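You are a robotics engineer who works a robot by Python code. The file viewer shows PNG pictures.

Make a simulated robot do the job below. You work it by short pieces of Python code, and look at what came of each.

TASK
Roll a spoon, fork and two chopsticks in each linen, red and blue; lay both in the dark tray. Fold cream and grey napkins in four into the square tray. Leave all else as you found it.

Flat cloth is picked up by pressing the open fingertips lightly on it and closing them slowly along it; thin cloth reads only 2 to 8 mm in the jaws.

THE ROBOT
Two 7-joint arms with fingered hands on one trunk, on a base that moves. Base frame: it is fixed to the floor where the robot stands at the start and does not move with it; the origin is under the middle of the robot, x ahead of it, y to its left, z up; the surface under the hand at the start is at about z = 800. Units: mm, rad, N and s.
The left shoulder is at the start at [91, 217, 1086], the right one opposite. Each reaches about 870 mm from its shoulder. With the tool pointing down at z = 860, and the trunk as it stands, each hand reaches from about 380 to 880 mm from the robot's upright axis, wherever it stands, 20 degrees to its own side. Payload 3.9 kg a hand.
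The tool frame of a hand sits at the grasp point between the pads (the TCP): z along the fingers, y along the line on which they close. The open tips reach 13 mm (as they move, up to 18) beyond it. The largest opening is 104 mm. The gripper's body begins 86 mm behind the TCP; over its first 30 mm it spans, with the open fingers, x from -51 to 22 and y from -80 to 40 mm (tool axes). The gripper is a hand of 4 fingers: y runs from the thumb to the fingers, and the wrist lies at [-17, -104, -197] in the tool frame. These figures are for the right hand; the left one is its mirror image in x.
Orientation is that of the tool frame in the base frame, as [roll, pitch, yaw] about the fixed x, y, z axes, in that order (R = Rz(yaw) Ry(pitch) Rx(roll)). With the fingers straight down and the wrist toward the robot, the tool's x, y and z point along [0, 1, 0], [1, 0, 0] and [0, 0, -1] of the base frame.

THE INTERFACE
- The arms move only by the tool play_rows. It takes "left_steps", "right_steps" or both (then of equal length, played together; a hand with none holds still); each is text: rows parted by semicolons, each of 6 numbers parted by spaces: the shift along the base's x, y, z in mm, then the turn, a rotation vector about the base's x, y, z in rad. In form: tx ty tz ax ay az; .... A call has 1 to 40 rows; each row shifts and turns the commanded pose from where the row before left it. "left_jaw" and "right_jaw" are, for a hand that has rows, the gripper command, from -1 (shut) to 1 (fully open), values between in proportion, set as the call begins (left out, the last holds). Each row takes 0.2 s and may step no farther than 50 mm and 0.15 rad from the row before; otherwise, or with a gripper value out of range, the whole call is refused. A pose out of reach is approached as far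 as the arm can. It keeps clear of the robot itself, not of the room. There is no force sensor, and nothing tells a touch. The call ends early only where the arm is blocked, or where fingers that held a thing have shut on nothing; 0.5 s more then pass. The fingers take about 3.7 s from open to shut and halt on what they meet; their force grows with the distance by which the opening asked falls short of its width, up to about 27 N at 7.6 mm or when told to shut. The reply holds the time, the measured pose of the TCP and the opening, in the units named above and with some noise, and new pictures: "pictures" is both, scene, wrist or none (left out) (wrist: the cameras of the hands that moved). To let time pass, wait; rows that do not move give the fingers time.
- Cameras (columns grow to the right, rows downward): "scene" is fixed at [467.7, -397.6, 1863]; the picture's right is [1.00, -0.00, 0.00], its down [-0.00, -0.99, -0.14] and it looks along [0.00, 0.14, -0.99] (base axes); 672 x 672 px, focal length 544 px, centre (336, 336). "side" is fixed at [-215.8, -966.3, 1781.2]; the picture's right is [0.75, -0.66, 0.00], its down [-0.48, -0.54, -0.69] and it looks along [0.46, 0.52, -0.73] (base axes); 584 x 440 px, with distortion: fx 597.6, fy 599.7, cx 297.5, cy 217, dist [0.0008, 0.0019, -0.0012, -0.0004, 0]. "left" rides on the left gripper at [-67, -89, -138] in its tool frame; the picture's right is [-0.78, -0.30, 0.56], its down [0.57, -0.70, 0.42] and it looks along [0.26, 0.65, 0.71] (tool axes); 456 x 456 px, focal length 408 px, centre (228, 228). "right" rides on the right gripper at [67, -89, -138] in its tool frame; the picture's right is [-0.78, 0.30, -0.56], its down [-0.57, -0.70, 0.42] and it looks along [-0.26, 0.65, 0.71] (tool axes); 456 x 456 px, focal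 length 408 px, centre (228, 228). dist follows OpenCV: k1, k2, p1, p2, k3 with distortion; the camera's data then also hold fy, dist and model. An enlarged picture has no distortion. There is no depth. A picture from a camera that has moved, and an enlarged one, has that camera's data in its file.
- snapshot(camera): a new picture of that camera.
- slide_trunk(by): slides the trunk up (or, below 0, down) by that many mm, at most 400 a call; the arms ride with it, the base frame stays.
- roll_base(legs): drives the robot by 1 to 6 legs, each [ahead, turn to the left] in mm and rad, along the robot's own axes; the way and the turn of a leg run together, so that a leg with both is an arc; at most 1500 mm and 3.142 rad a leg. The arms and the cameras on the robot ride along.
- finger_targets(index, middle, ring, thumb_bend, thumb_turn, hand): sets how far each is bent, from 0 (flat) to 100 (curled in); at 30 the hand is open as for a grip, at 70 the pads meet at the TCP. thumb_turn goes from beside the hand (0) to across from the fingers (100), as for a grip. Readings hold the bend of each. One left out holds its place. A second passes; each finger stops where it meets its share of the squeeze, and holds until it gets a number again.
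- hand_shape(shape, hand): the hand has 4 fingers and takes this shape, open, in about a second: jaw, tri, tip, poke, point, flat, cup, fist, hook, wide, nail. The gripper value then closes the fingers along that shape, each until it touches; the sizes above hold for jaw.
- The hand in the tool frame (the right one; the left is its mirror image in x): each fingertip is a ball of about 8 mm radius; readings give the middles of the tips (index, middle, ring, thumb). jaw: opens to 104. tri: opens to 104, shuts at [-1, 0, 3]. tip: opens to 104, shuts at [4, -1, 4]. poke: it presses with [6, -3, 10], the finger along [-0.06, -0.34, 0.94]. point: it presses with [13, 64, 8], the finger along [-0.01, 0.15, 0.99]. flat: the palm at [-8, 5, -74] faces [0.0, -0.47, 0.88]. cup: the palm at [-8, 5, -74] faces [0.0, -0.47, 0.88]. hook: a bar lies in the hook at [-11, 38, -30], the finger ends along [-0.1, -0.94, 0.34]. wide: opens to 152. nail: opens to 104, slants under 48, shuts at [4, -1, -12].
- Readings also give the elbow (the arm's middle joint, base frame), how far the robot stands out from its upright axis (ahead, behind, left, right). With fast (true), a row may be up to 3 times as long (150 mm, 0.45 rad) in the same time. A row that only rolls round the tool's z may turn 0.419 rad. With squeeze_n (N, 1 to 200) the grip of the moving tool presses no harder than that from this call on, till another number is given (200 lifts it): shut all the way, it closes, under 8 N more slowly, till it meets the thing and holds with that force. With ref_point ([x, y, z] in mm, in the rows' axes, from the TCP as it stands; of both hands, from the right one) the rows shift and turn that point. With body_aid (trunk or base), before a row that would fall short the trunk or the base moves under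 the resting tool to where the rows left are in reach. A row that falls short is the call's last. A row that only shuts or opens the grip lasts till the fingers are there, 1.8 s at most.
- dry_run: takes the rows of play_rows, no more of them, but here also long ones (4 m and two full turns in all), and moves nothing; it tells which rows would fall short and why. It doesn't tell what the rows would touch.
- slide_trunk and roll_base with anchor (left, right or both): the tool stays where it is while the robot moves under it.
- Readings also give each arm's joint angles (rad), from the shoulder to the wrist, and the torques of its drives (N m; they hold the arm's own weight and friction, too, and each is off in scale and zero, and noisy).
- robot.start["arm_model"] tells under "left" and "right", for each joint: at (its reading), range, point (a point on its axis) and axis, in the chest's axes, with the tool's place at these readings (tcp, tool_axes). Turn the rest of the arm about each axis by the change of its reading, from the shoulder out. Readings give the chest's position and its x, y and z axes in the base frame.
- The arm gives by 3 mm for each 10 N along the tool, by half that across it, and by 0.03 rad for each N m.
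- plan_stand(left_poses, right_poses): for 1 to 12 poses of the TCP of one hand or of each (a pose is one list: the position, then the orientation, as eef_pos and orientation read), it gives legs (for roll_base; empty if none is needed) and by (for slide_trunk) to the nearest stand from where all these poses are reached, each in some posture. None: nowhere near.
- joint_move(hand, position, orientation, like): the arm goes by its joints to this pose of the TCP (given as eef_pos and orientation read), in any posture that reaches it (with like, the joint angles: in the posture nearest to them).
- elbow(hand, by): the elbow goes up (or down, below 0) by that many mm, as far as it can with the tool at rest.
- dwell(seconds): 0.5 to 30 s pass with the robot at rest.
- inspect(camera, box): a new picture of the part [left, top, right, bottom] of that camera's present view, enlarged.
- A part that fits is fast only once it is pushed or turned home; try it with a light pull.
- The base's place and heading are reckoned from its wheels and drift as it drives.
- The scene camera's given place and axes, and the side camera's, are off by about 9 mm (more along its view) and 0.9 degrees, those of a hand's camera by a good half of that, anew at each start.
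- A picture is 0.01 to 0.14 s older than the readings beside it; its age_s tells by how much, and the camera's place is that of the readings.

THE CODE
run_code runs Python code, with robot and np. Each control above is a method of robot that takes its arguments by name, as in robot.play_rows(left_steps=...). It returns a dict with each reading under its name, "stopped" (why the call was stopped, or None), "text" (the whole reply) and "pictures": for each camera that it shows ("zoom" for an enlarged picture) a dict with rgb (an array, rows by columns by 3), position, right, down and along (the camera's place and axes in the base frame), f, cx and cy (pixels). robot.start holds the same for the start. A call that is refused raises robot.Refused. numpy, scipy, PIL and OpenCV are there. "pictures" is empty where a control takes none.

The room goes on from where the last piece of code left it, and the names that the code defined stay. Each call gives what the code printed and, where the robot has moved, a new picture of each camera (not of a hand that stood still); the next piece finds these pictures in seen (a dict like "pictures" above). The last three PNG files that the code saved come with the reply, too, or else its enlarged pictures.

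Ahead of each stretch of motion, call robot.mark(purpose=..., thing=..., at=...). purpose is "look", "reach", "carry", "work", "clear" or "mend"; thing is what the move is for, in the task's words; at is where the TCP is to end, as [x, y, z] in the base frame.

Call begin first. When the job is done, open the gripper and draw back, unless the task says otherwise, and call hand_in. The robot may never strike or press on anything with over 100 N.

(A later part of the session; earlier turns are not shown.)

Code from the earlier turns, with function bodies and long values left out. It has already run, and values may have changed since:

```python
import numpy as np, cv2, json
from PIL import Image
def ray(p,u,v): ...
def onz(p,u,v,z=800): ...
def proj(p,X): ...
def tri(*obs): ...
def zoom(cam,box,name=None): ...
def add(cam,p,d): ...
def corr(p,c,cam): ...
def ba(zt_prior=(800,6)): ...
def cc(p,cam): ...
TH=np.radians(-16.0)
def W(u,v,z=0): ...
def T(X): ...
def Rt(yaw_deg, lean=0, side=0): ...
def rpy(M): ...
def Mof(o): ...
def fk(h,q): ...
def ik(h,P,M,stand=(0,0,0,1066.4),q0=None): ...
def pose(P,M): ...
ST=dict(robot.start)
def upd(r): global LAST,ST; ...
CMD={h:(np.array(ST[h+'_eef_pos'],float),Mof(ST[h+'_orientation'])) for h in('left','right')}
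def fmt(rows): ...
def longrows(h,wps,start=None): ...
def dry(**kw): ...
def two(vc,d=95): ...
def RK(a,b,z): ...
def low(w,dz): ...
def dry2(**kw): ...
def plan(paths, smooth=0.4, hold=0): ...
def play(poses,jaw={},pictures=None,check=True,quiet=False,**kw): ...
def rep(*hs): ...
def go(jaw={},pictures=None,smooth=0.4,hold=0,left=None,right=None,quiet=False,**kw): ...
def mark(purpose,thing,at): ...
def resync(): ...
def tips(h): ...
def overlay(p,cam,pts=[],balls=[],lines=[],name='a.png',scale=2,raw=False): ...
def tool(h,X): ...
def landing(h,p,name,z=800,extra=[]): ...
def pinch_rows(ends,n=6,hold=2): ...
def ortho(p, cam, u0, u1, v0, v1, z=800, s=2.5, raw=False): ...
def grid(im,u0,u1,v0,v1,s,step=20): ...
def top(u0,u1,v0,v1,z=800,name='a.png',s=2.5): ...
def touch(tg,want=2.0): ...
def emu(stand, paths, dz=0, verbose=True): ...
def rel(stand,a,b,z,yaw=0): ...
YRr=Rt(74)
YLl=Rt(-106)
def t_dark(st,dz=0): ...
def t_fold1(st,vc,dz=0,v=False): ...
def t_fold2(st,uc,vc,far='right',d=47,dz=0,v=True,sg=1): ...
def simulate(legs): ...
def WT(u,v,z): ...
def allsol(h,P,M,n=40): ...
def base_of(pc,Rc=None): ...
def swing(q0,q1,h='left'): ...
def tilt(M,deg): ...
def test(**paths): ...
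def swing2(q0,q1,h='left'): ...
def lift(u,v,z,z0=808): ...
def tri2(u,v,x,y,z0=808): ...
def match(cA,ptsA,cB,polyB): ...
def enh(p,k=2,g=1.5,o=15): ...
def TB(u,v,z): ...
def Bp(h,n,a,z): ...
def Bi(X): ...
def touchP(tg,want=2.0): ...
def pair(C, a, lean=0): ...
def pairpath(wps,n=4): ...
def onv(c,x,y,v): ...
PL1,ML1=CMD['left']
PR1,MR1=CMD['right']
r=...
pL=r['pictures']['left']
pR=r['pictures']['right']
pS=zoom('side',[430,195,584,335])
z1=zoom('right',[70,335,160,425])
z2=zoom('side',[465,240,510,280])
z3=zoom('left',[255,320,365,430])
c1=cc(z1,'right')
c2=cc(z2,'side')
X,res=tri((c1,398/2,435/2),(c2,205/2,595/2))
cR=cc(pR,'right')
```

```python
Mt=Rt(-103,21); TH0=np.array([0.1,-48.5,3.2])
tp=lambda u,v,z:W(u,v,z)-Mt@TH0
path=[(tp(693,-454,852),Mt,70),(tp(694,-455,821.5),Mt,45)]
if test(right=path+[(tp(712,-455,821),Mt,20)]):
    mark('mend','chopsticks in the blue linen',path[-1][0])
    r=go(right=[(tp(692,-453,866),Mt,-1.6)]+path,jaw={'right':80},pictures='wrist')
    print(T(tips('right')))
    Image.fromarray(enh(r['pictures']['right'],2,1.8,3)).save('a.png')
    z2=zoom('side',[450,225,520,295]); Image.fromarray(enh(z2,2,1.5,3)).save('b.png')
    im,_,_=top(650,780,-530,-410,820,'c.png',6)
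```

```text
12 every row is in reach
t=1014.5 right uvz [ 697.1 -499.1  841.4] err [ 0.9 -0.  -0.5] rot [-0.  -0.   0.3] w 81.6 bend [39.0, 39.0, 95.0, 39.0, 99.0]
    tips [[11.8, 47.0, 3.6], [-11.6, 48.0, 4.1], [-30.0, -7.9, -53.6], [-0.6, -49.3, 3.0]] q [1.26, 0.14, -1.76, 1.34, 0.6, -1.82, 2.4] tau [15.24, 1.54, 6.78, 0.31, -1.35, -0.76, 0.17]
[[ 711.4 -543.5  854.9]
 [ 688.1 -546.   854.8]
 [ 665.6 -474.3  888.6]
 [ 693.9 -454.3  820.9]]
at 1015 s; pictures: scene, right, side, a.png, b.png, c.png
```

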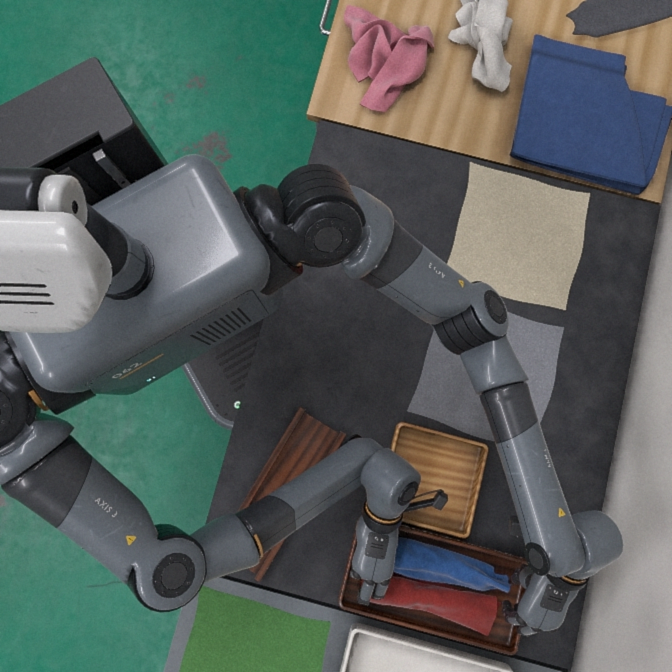

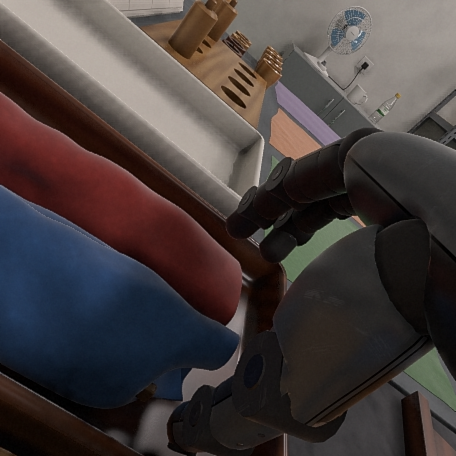

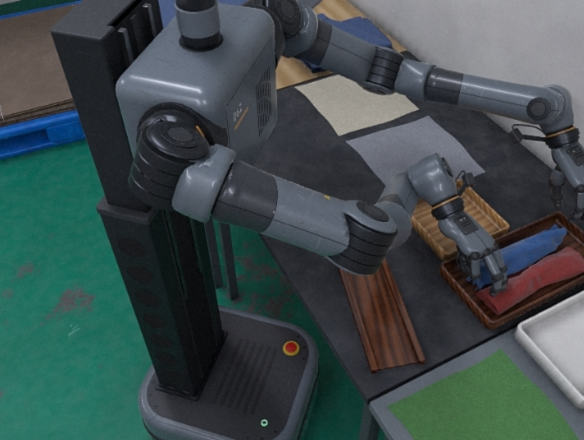

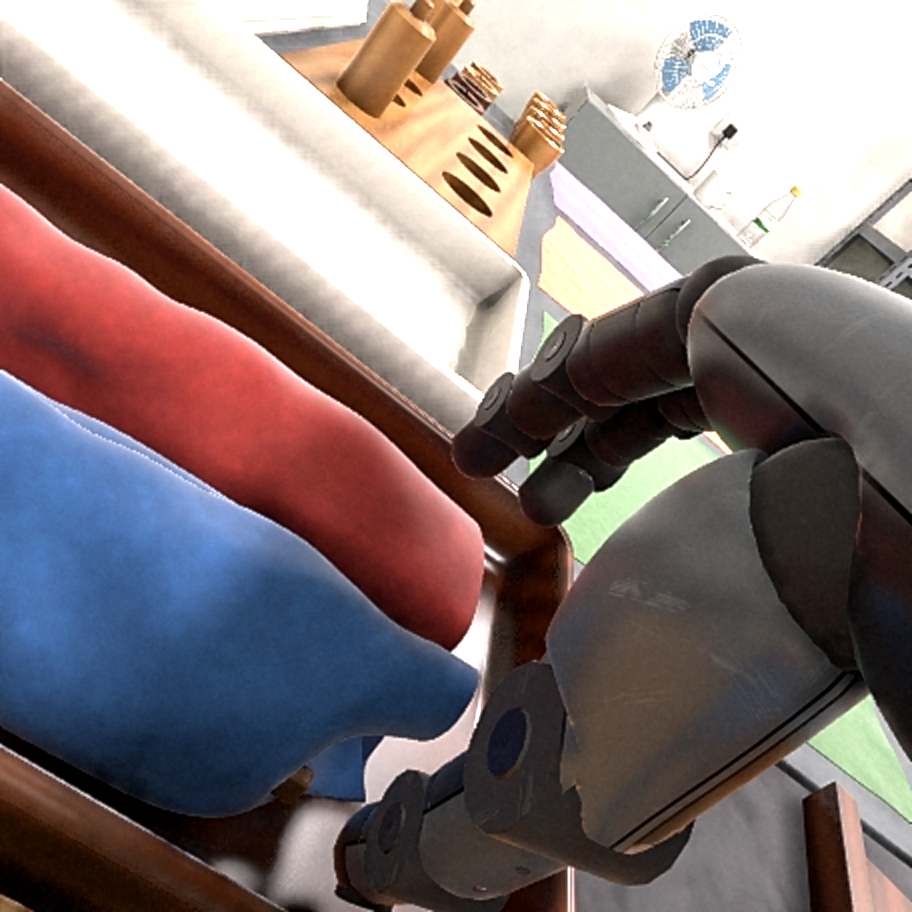

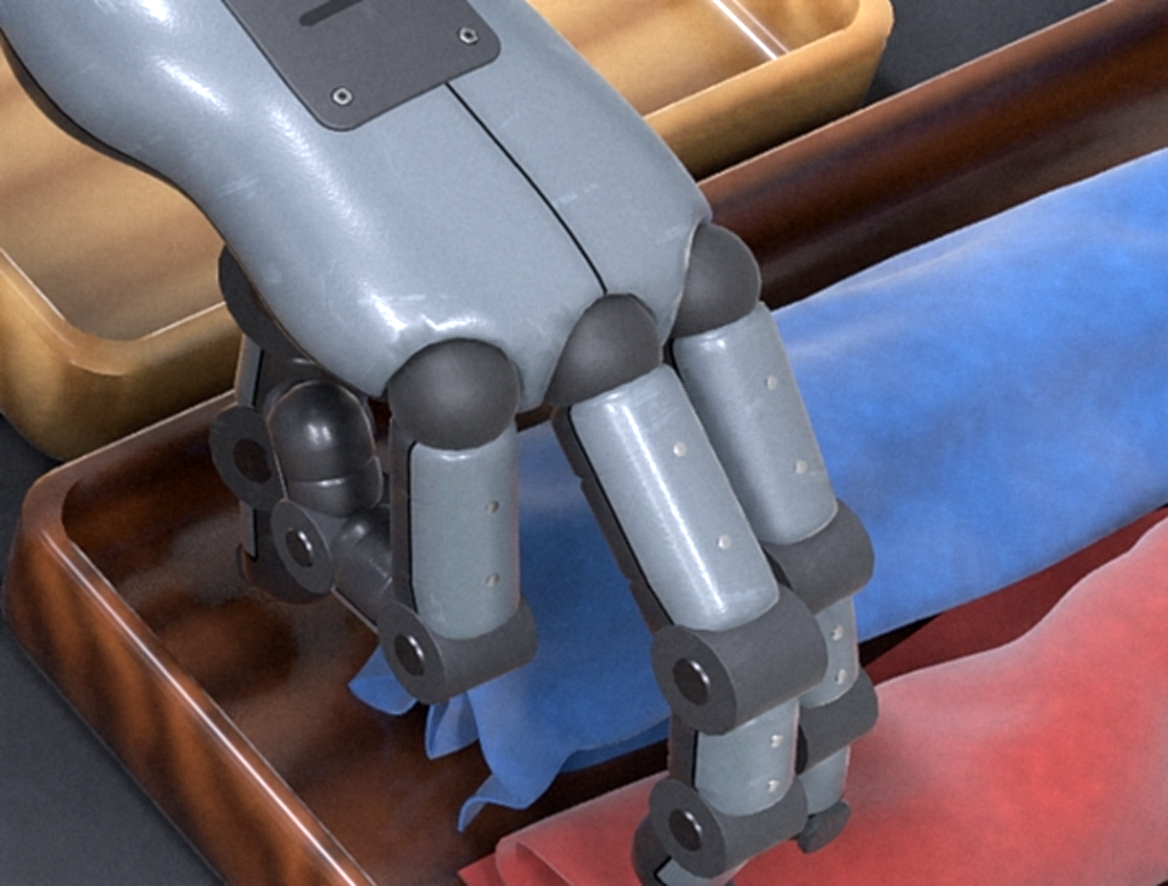

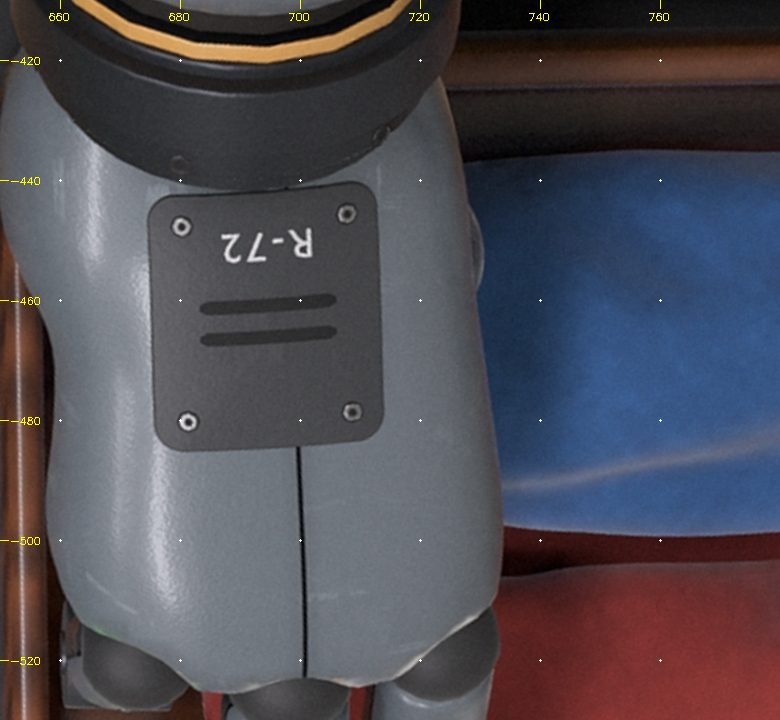

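```python
z4=zoom('right',[125,365,205,445]); Image.fromarray(enh(z4,2,3.0,2)).save('a.png')
c4=cc(r['pictures']['right'],'right')
for a,b in (((410,405),(312,772)),((327,508),(287,803)),((250,465),(272,793)),((690,477),(365,800))):
    X,res=tri((c1,a[0]/2,a[1]/2),(c4,b[0]/2,b[1]/2)); print(T(X).round(1),res)
print(proj(c4,tips('right')[3])*2)
```

```text
[ 709.2 -462.9  818.7] [0.2, 0.2]
[ 708.8 -460.2  811.3] [0.4, 0.4]
[ 713.4 -458.6  813.7] [0.1, 0.1]
[ 691.  -474.4  806.6] [0.3, 0.3]
[375.1 850.2]
at 1015 s; pictures: a.png
```

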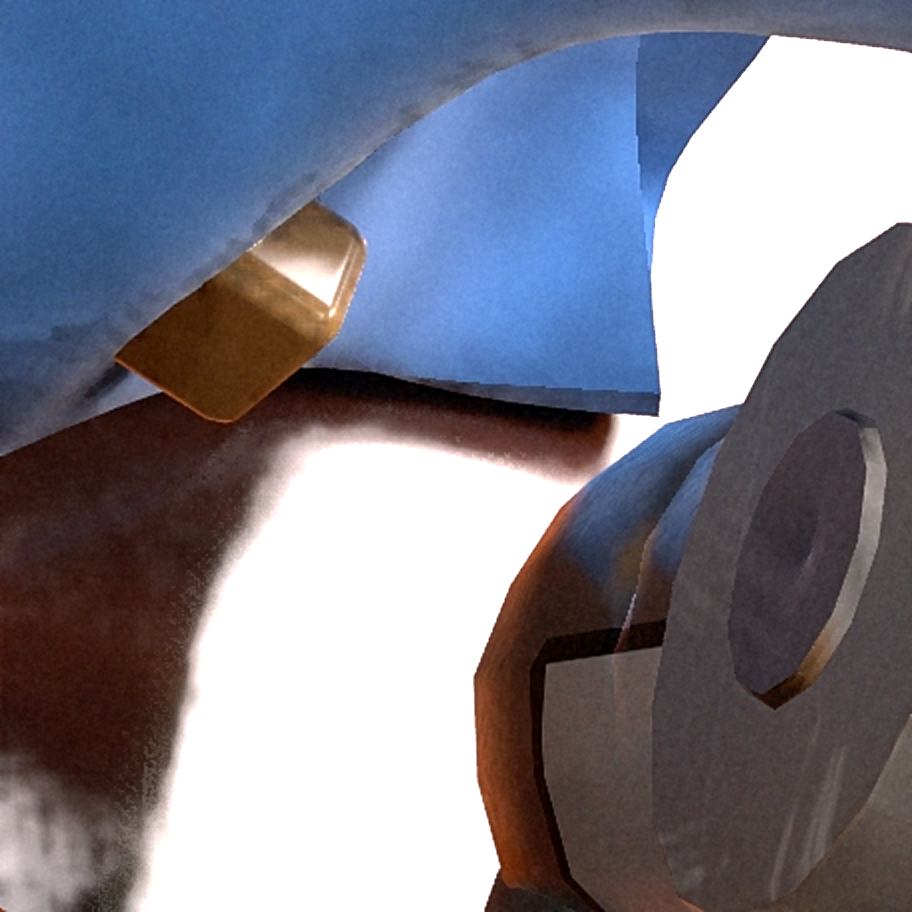

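```python
TH0=np.array(ST['right_fingertips'][3])
mark('mend','chopsticks in the blue linen',tp(711,-461,817))
r=go(right=[(tp(698,-460,817),Mt,20),(tp(711.5,-461,817),Mt,14)],pictures='wrist',hold=1)
Image.fromarray(enh(r['pictures']['right'],2,1.8,3)).save('a.png'); print(T(tips('right')[3]))
mark('clear','blue linen roll',tp(698,-452,865))
r=go(right=[(tp(701,-457,820),Mt,30),(tp(698,-452,865),Rt(-103,19),70)],pictures='wrist')
z4=zoom('right',[50,330,176,456]); Image.fromarray(enh(z4,2,2.4,2)).save('b.png')
pS=zoom('side',[430,195,584,335]); Image.fromarray(enh(pS,2,1.2,5)).save('c.png')
```

```text
t=1016.8 right uvz [ 715.3 -505.9  837.5] err [ 0.8 -0.1  0. ] rot [-0.  -0.1  0.3] w 81.6 bend [39.0, 39.0, 95.0, 39.0, 99.0]
    tips [[11.8, 47.0, 3.6], [-11.6, 48.0, 4.1], [-30.0, -7.9, -53.6], [-0.6, -49.3, 3.0]] q [1.27, 0.09, -1.76, 1.23, 0.6, -1.77, 2.36] tau [15.81, 1.25, 6.4, 0.02, -1.35, -0.67, 0.11]
[ 712.1 -461.1  817. ]
t=1019.2 right uvz [ 701.7 -496.9  885.6] err [ 0.7 -0.1  0.1] rot [ 0.1  0.2 -0.1] w 81.6 bend [39.0, 39.0, 95.0, 39.0, 99.0]
    tips [[11.8, 47.0, 3.6], [-11.6, 48.0, 4.1], [-30.0, -7.9, -53.6], [-0.6, -49.3, 3.0]] q [1.31, 0.19, -1.67, 1.44, 0.64, -1.88, 2.35] tau [16.39, 2.29, 7.76, 0.65, -1.37, -0.83, 0.16]
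at 1019 s; pictures: scene, right, side, a.png, b.png, c.png
```

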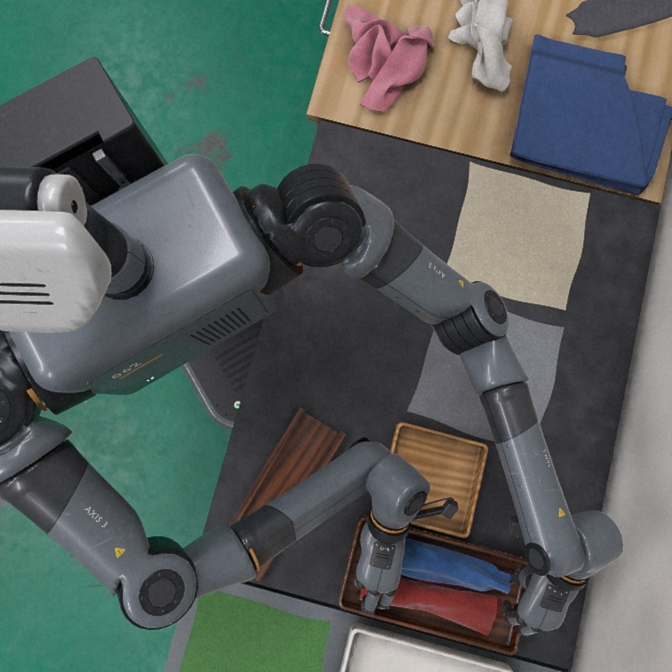

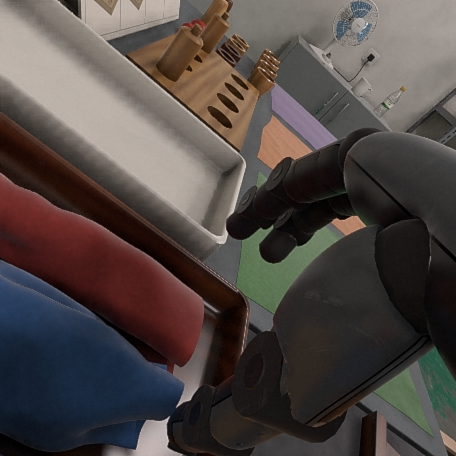

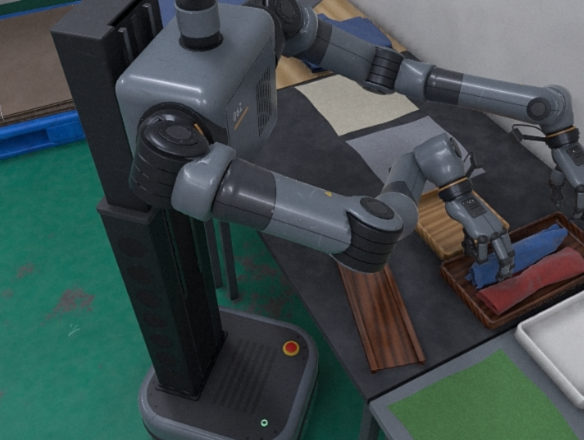

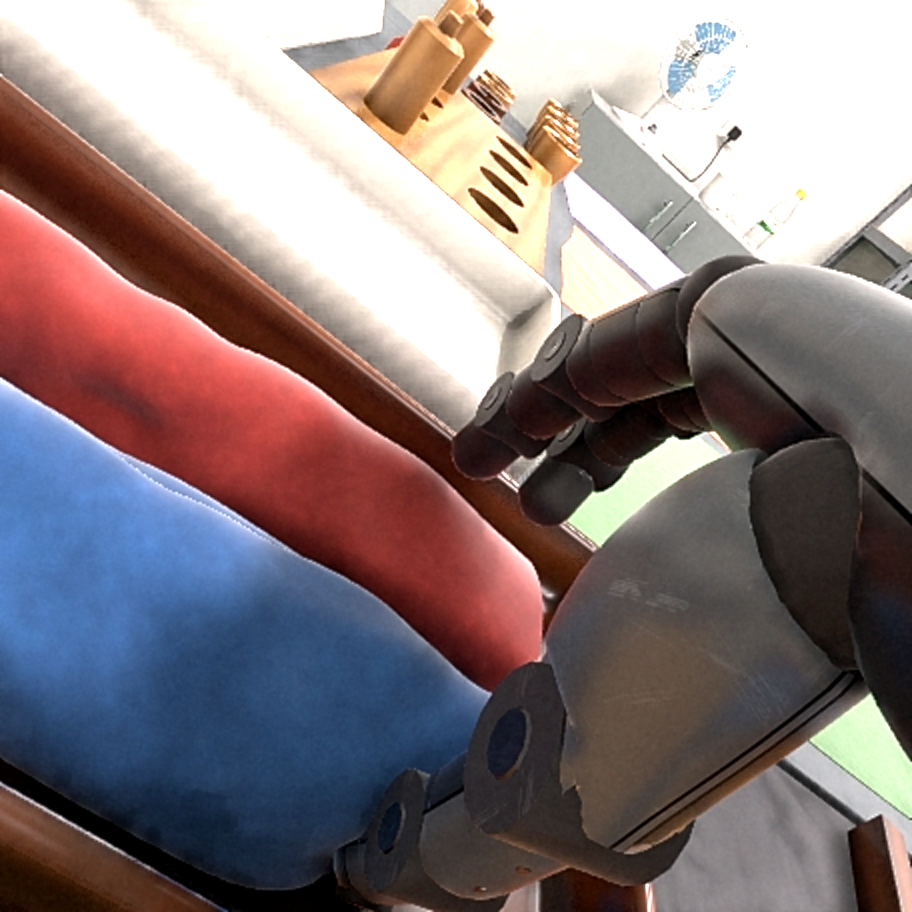

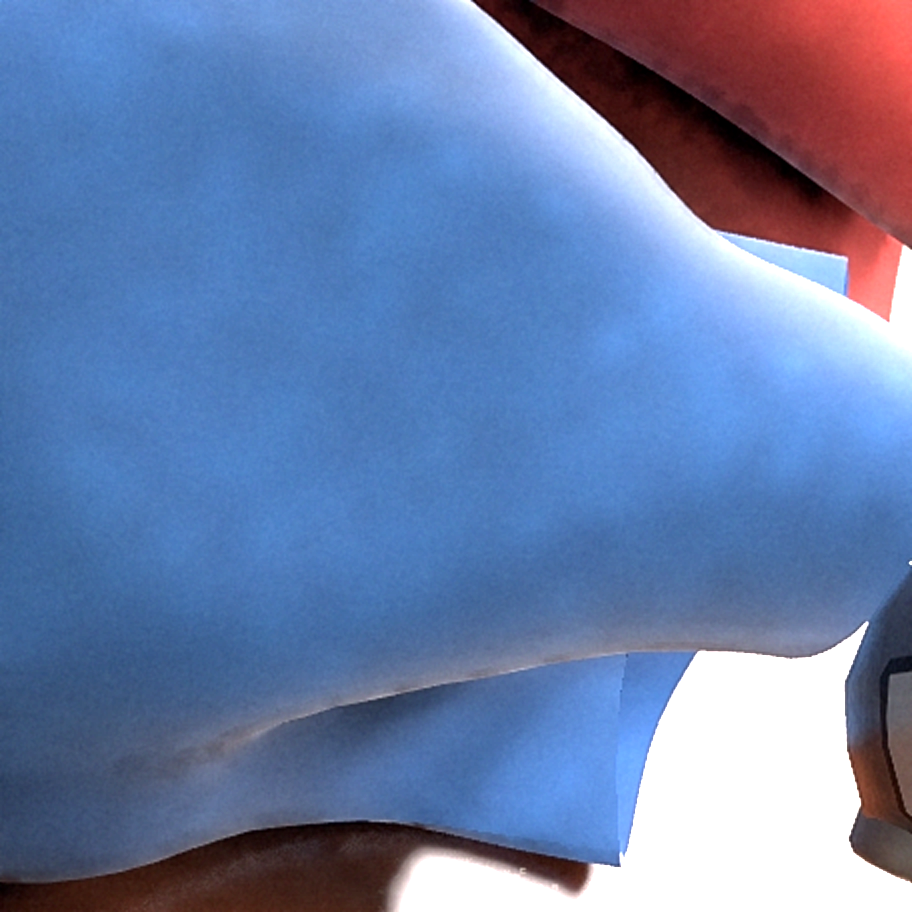

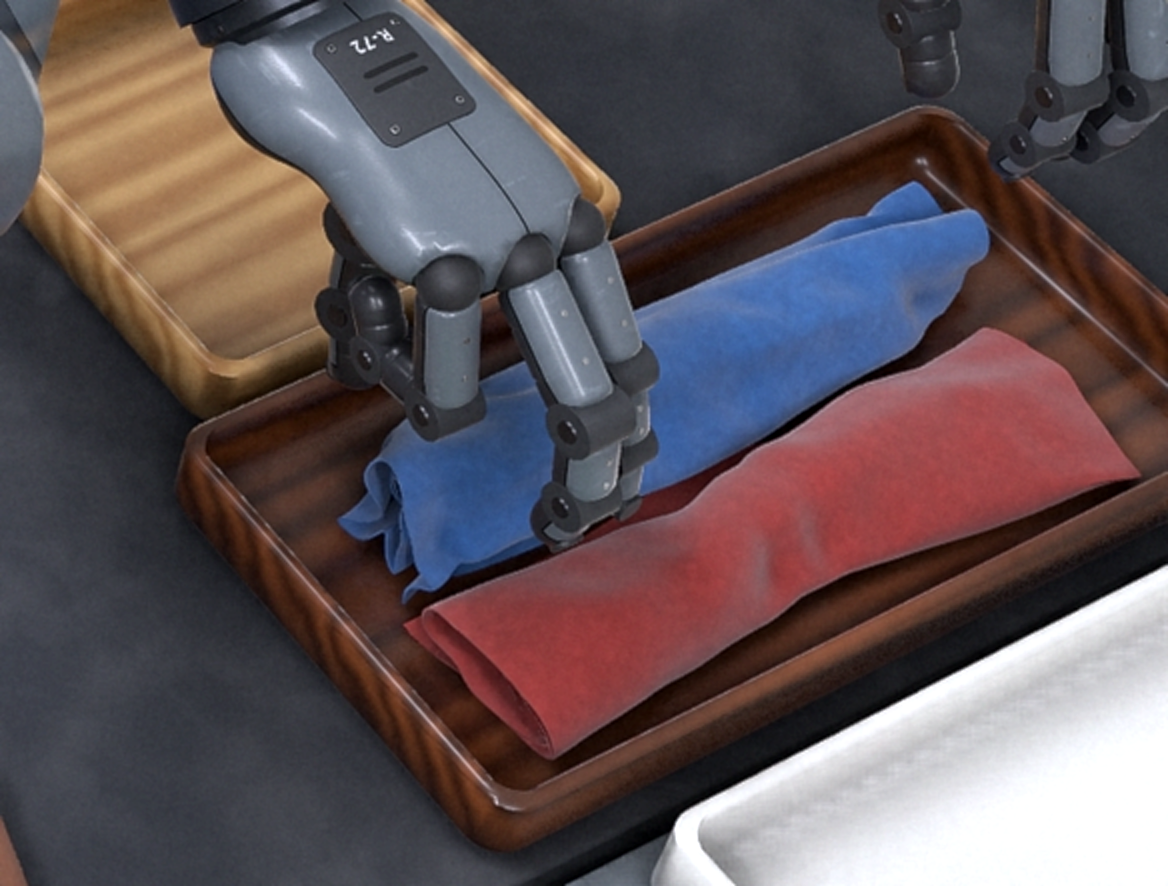

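```python
z3=zoom('left',[246,246,456,456]); Image.fromarray(enh(z3,2,1.6,3)).save('a.png')
im,_,_=top(650,1100,20,420,802,'b.png',2.2)
pS=zoom('side',[260,10,440,145]); Image.fromarray(enh(pS,2,1.2,5)).save('c.png')
print(YRr,YLl)
```

```text
[[-1.   0.3  0. ]
 [ 0.3  1.   0. ]
 [ 0.   0.  -1. ]] [[ 1.  -0.3  0. ]
 [-0.3 -1.   0. ]
 [ 0.   0.  -1. ]]
at 1019 s; pictures: a.png, b.png, c.png
```

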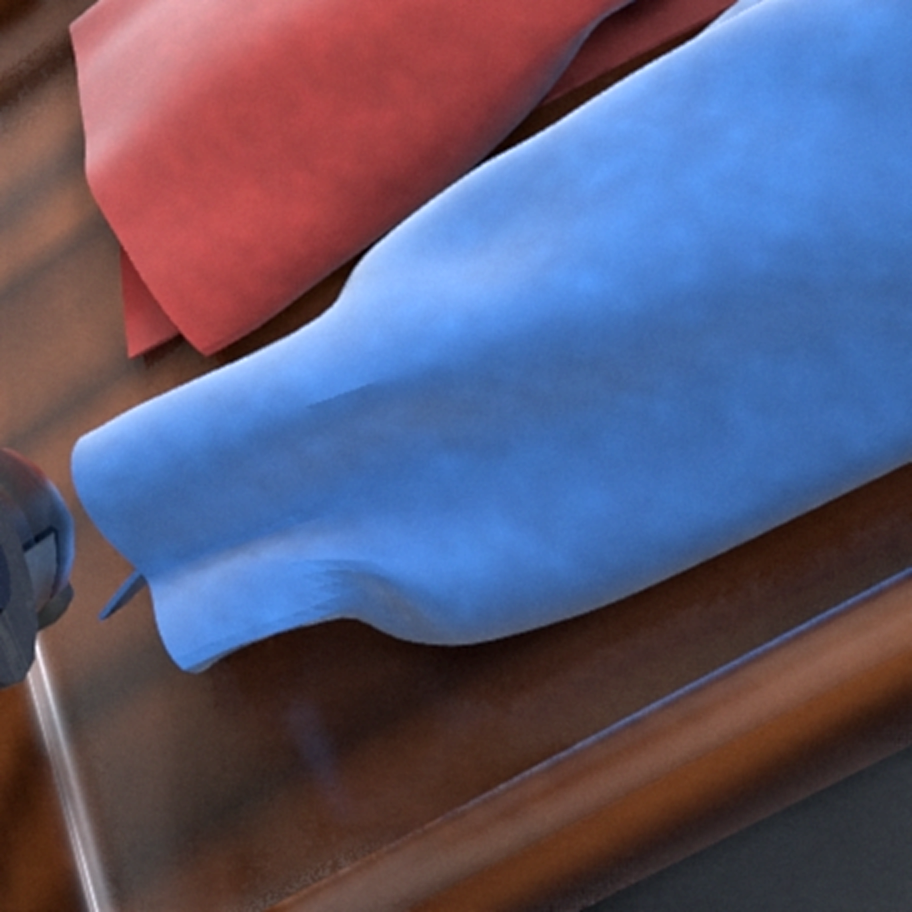

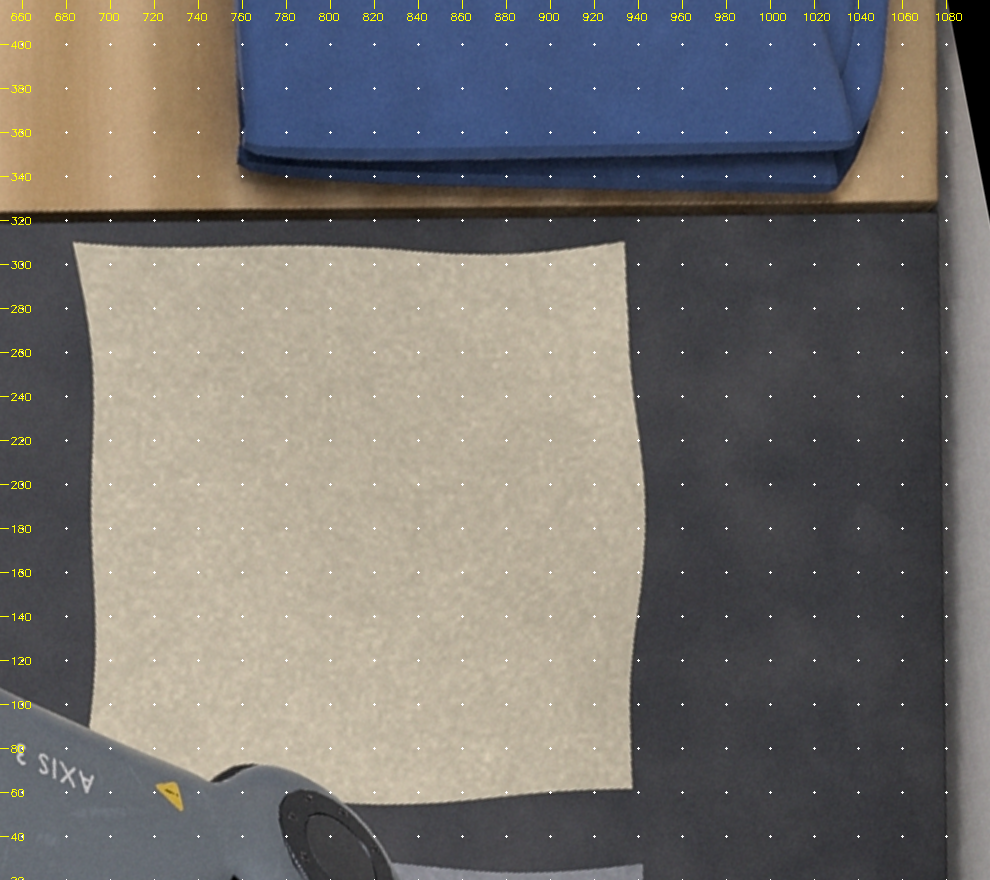

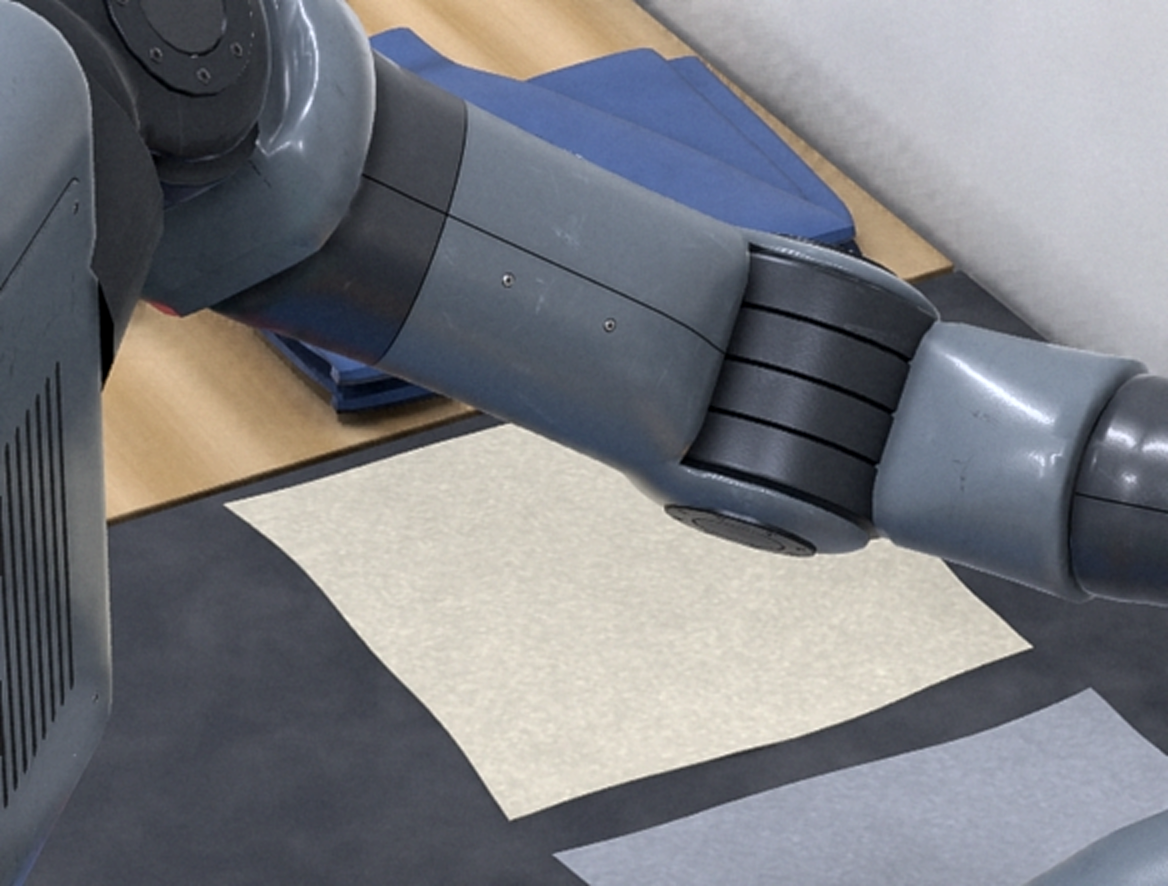

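```python
def stand_now():
    x,y,h=ST['robot x, y, heading']; t=T([x,y,0]); return (round(float(t[0]),1),round(float(t[1]),1),round(float(np.degrees(h-TH)),1))
st=stand_now(); print(st)
Ln,Rn=rel(st,570,300,915),rel(st,585,70,915)
print(T(Ln[0]),T(Rn[0]))
mark('reach','cream napkin',W(813,81,811))
r=go(left=[(*Ln,170)],right=[(*Rn,170)],jaw={'left':30,'right':30})
im,_,_=top(640,990,-590,-400,820,'c.png',3)
```

```text
(260.7, -130.4, -43.6)
[ 880.4 -306.2  915. ] [ 732.6 -483.1  915. ]
t=1021.2 left uvz [ 880.2 -305.1  915.4] err [-0.2  1.1  0.4] rot [-0.1 -0.2  0. ] w 29.6 bend [59.0, 59.0, 95.0, 58.0, 100.0]
    tips [[-9.2, 23.4, 3.8], [11.6, 23.3, 3.8], [29.5, -7.3, -53.7], [0.2, -23.3, 3.2]] q [0.15, 0.81, -0.24, 2.02, 0.52, -1.29, 0.56] tau [11.63, 7.89, 7.81, 5.57, -1.13, 0.45, 0.0]
t=1021.2 right uvz [ 733.4 -482.9  915.4] err [0.8 0.3 0.4] rot [0.  0.  0.3] w 27.6 bend [58.0, 59.0, 95.0, 59.0, 100.0]
    tips [[9.3, 22.7, 3.1], [-11.1, 22.0, 4.1], [-30.0, -7.9, -53.6], [0.1, -23.6, 2.9]] q [1.39, 0.52, -1.59, 1.7, 0.73, -1.24, 1.7] tau [16.51, 4.22, 8.91, 0.27, -1.39, -0.09, 0.19]
at 1021 s; pictures: scene, right, left, side, c.png
```

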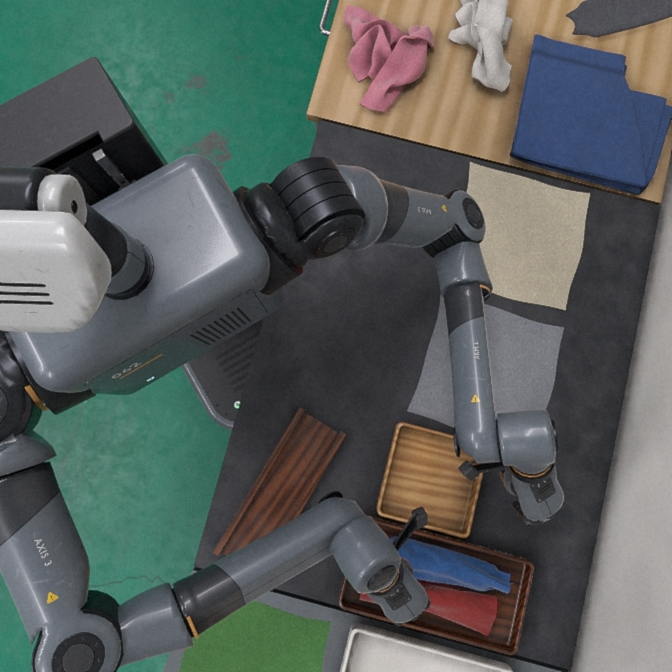

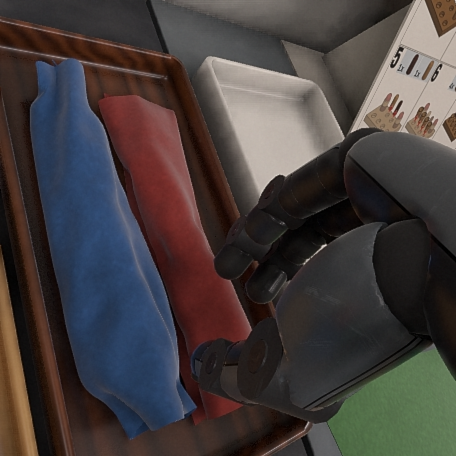

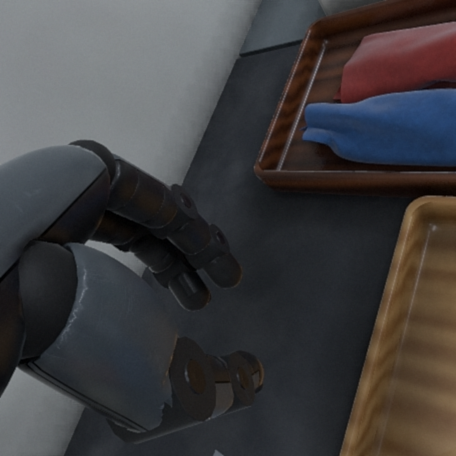

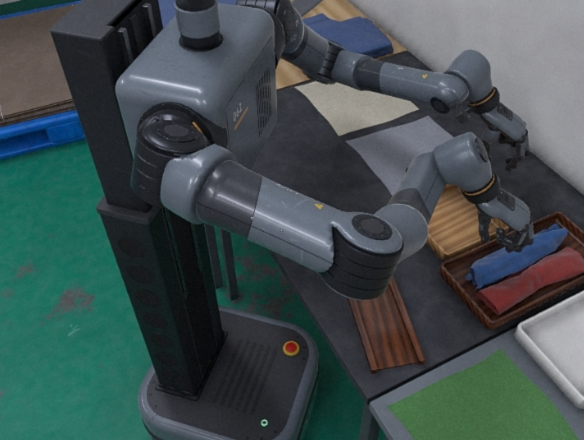

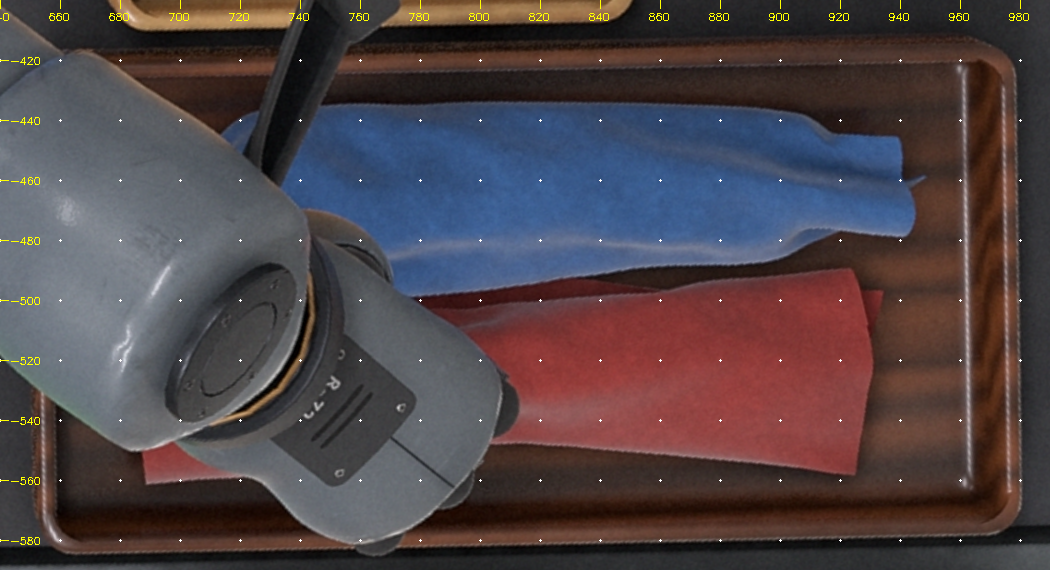

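```python
def tF1(st,vc,uL,vL,dz=0,v=False,lean=30):
    s=[(813,vc,870,0),(813,vc,810,0),(813,vc,945,0),(uL+125,vL,945,10),(uL+60,vL,905,20),(uL+10,vL,822,lean),(uL-10,vL,880,lean)]
    return emu(st,{'right':[(W(u,v_-100,z),Rt(-16,l)) for u,v_,z,l in s],'left':[(W(u,v_+100,z),Rt(-16,l)) for u,v_,z,l in s]},dz,v)
def tF2(st,uc,vc,far='right',d=47,dz=0,v=False,sg=1):
    a=d if far=='right' else -d
    s=[(uc,vc,870),(uc,vc,811),(uc,vc,950),(761,-330-sg*60,950),(761,-330+sg*50,840),(761,-330+sg*50,900)]
    return emu(st,{'right':[(W(uc+a,vc-120,900),Rt(30))]+[(W(u+a,v_,z),YRr) for u,v_,z in s],'left':[(W(uc-a,vc+100,900),Rt(-70))]+[(W(u-a,v_,z),YLl) for u,v_,z in s]},dz,v)
def stand_after(legs):
    x,y,h=simulate(legs)[-1]; t=T([x,y,0]); return (round(float(t[0]),1),round(float(t[1]),1),round(float(np.degrees(h-TH)),1))
for ah in (-70,-30,0):
  for th in (32,38,44,50):
    s_=stand_after([[ah,np.radians(th)]])
    print(ah,th,s_,'F1c',[tF1(s_,181,560,vL) for vL in (60,)],'F1g',tF1(s_,-92,660,-92),'F2',[[int(tF2(s_,uc,vc,far,sg=sg)) for far in('right','left') for sg in (1,-1)] for uc,vc in ((622,60),(722,-92))])
```

```text
-70 32 (199.5, -98.4, -11.6) F1c [False] F1g True F2 [[1, 1, 1, 1], [1, 1, 1, 1]]
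-70 38 (198.2, -101.8, -5.6) F1c [False] F1g True F2 [[1, 1, 0, 0], [1, 1, 0, 0]]
-70 44 (197.2, -105.3, 0.4) F1c [True] F1g True F2 [[1, 1, 0, 0], [1, 1, 0, 0]]
-70 50 (196.5, -108.8, 6.4) F1c [True] F1g True F2 [[1, 0, 0, 0], [1, 0, 0, 0]]
-30 32 (234.5, -116.7, -11.6) F1c [False] F1g True F2 [[1, 1, 1, 1], [1, 1, 1, 1]]
-30 38 (234.0, -118.1, -5.6) F1c [True] F1g True F2 [[1, 1, 1, 1], [1, 1, 1, 1]]
-30 44 (233.5, -119.6, 0.4) F1c [True] F1g True F2 [[0, 0, 1, 0], [1, 1, 1, 0]]
-30 50 (233.2, -121.1, 6.4) F1c [True] F1g True F2 [[1, 1, 0, 0], [1, 1, 0, 0]]
0 32 (260.7, -130.4, -11.6) F1c [False] F1g True F2 [[1, 1, 1, 1], [1, 1, 1, 1]]
0 38 (260.7, -130.4, -5.6) F1c [True] F1g True F2 [[1, 1, 1, 1], [1, 1, 1, 1]]
0 44 (260.7, -130.4, 0.4) F1c [True] F1g True F2 [[1, 1, 1, 1], [1, 1, 1, 1]]
0 50 (260.7, -130.4, 6.4) F1c [True] F1g True F2 [[0, 0, 1, 0], [1, 1, 1, 0]]
at 1021 s; pictures: scene, side
```

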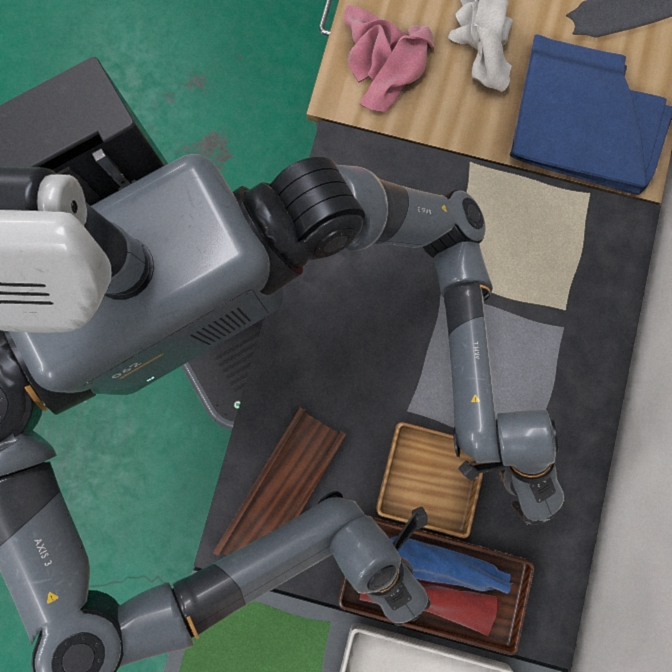

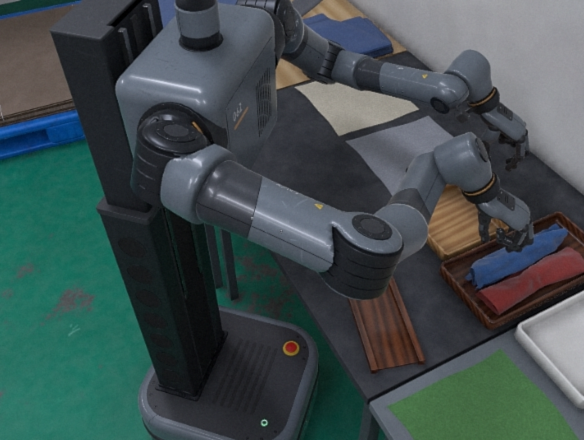

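```python
s_=stand_after([[0,np.radians(40)]]); print(s_)
for uc,vc in ((750,181),(700,181),(622,181),(622,120),(622,60),(750,-92),(700,-92)):
    print(uc,vc,tF1(s_,181 if vc>0 else -92,uc-62,vc),[int(tF2(s_,uc,vc,far,sg=sg)) for far in('right','left') for sg in (1,-1)])
mark('reach','cream napkin',W(813,81,811))
r=upd(robot.roll_base(legs=[[0,float(np.radians(40))]])); print(r['stopped'],stand_now()); resync(); rep('left','right')
pL=robot.snapshot(camera='left')['pictures']['left']; pR=robot.snapshot(camera='right')['pictures']['right']
Image.fromarray(np.hstack([enh(pL,2,1.2,5),enh(pR,2,1.2,5)])).save('a.png')
```

```text
(260.7, -130.4, -3.6)
750 181 True [0, 0, 1, 1]
700 181 True [0, 0, 1, 1]
622 181 False [0, 1, 1, 1]
622 120 True [1, 1, 1, 1]
622 60 True [1, 1, 1, 1]
750 -92 True [1, 1, 1, 1]
700 -92 True [1, 1, 1, 1]
None (260.7, -134.1, -3.3)
t=1023.8 left uvz [843.6 140.  915.1] err [0. 0. 0.] rot [0. 0. 0.] w 29.6 bend [59.0, 59.0, 95.0, 58.0, 100.0]
    tips [[-9.2, 23.4, 3.8], [11.6, 23.3, 3.8], [29.5, -7.3, -53.7], [0.2, -23.3, 3.2]] q [0.16, 0.81, -0.25, 2.02, 0.52, -1.29, 0.56] tau [11.81, 6.71, 7.6, 5.73, -1.29, 0.53, 0.04]
t=1023.8 right uvz [847.  -91.1 915. ] err [0. 0. 0.] rot [0. 0. 0.] w 27.6 bend [58.0, 59.0, 95.0, 59.0, 100.0]
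    tips [[9.3, 22.7, 3.1], [-11.1, 22.0, 4.1], [-30.0, -7.9, -53.6], [0.1, -23.6, 2.9]] q [1.4, 0.52, -1.61, 1.71, 0.74, -1.24, 1.72] tau [17.23, 3.39, 8.81, -0.18, -1.25, -0.1, 0.18]
at 1024 s; pictures: scene, right, left, side, a.png
```

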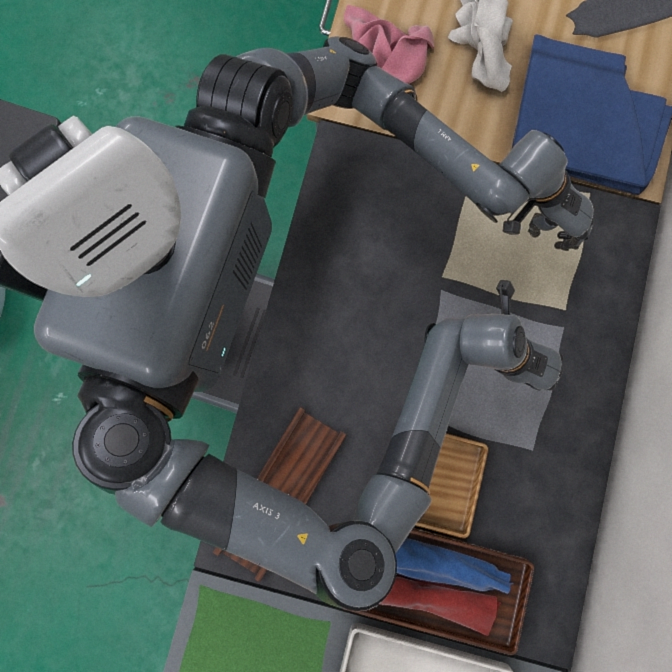

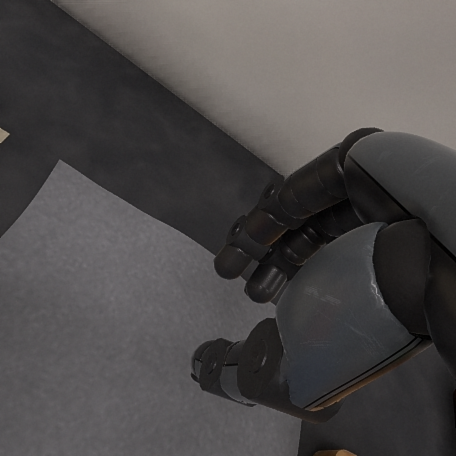

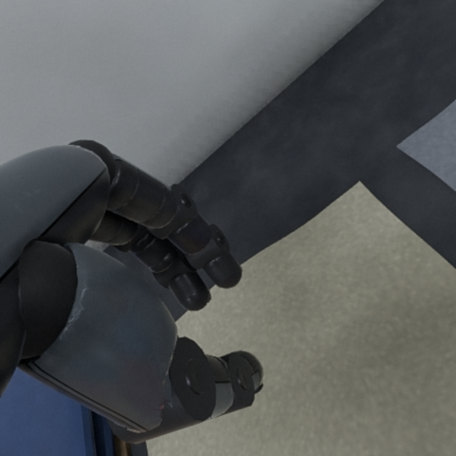

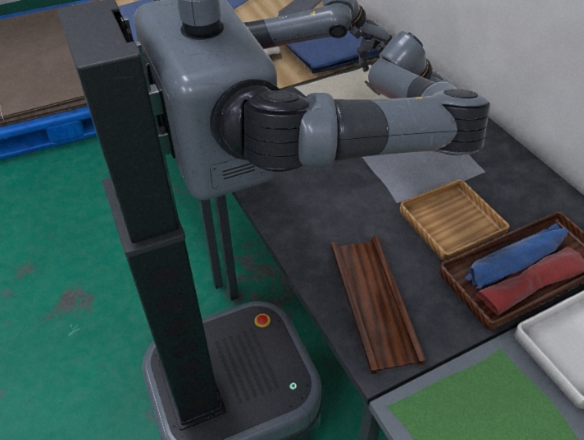

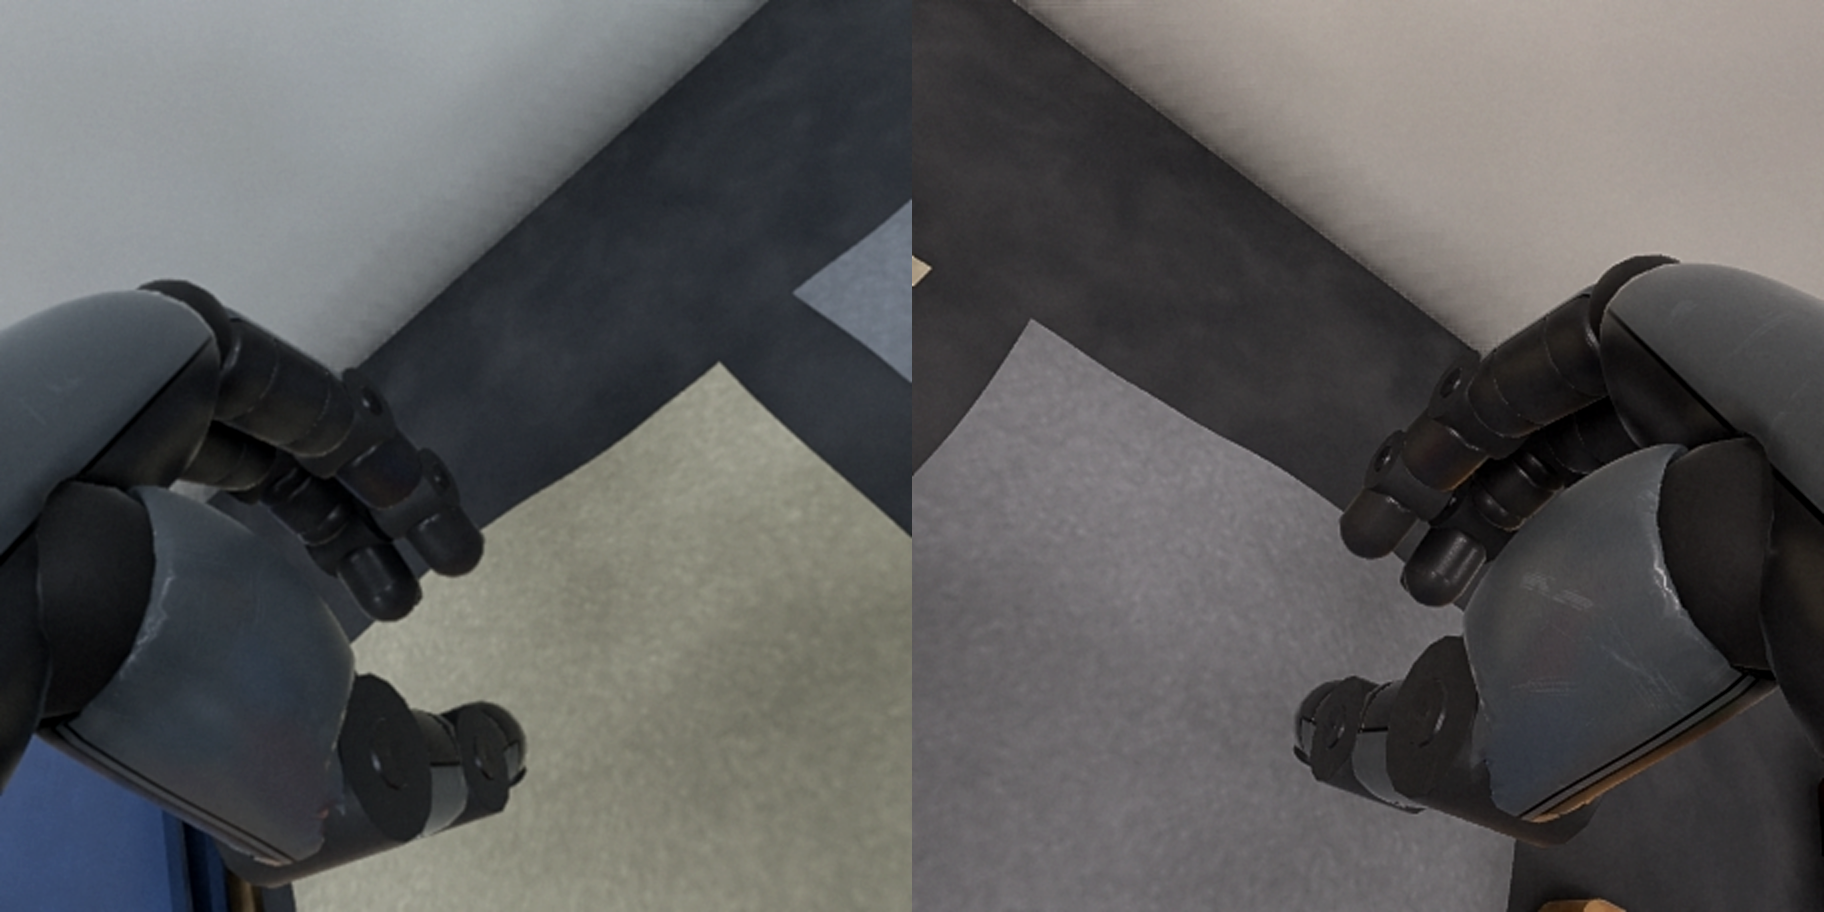

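```python
cL=cc(pL,'left'); cR=cc(pR,'right')
print('L',T(onz(cL,719/2,362/2,801.5))-[938,62.5,0],T(onz(cL,793/2,293/2,801.5))-[943,28.5,0])
print('R',T(onz(cR,119/2,319/2,801.5))-[943,28.5,0],T(onz(cR,20/2,268/2,801.5))-[938,62.5,0])
for a,b in (((719,362),(20,268)),((793,293),(119,319))):
    X,res=tri((cL,a[0]/2,a[1]/2),(cR,b[0]/2,b[1]/2)); print(T(X),res)
```

```text
L [  3.6 -10.8 801.5] [  2.7 -11.4 801.5]
R [  4.4 -13.4 801.5] [  4.9 -13.2 801.5]
[947.4  51.1 794.4] [0.5, 0.5]
[950.8  15.8 795.9] [0.7, 0.7]
at 1024 s; pictures: none, as the robot has not moved
```

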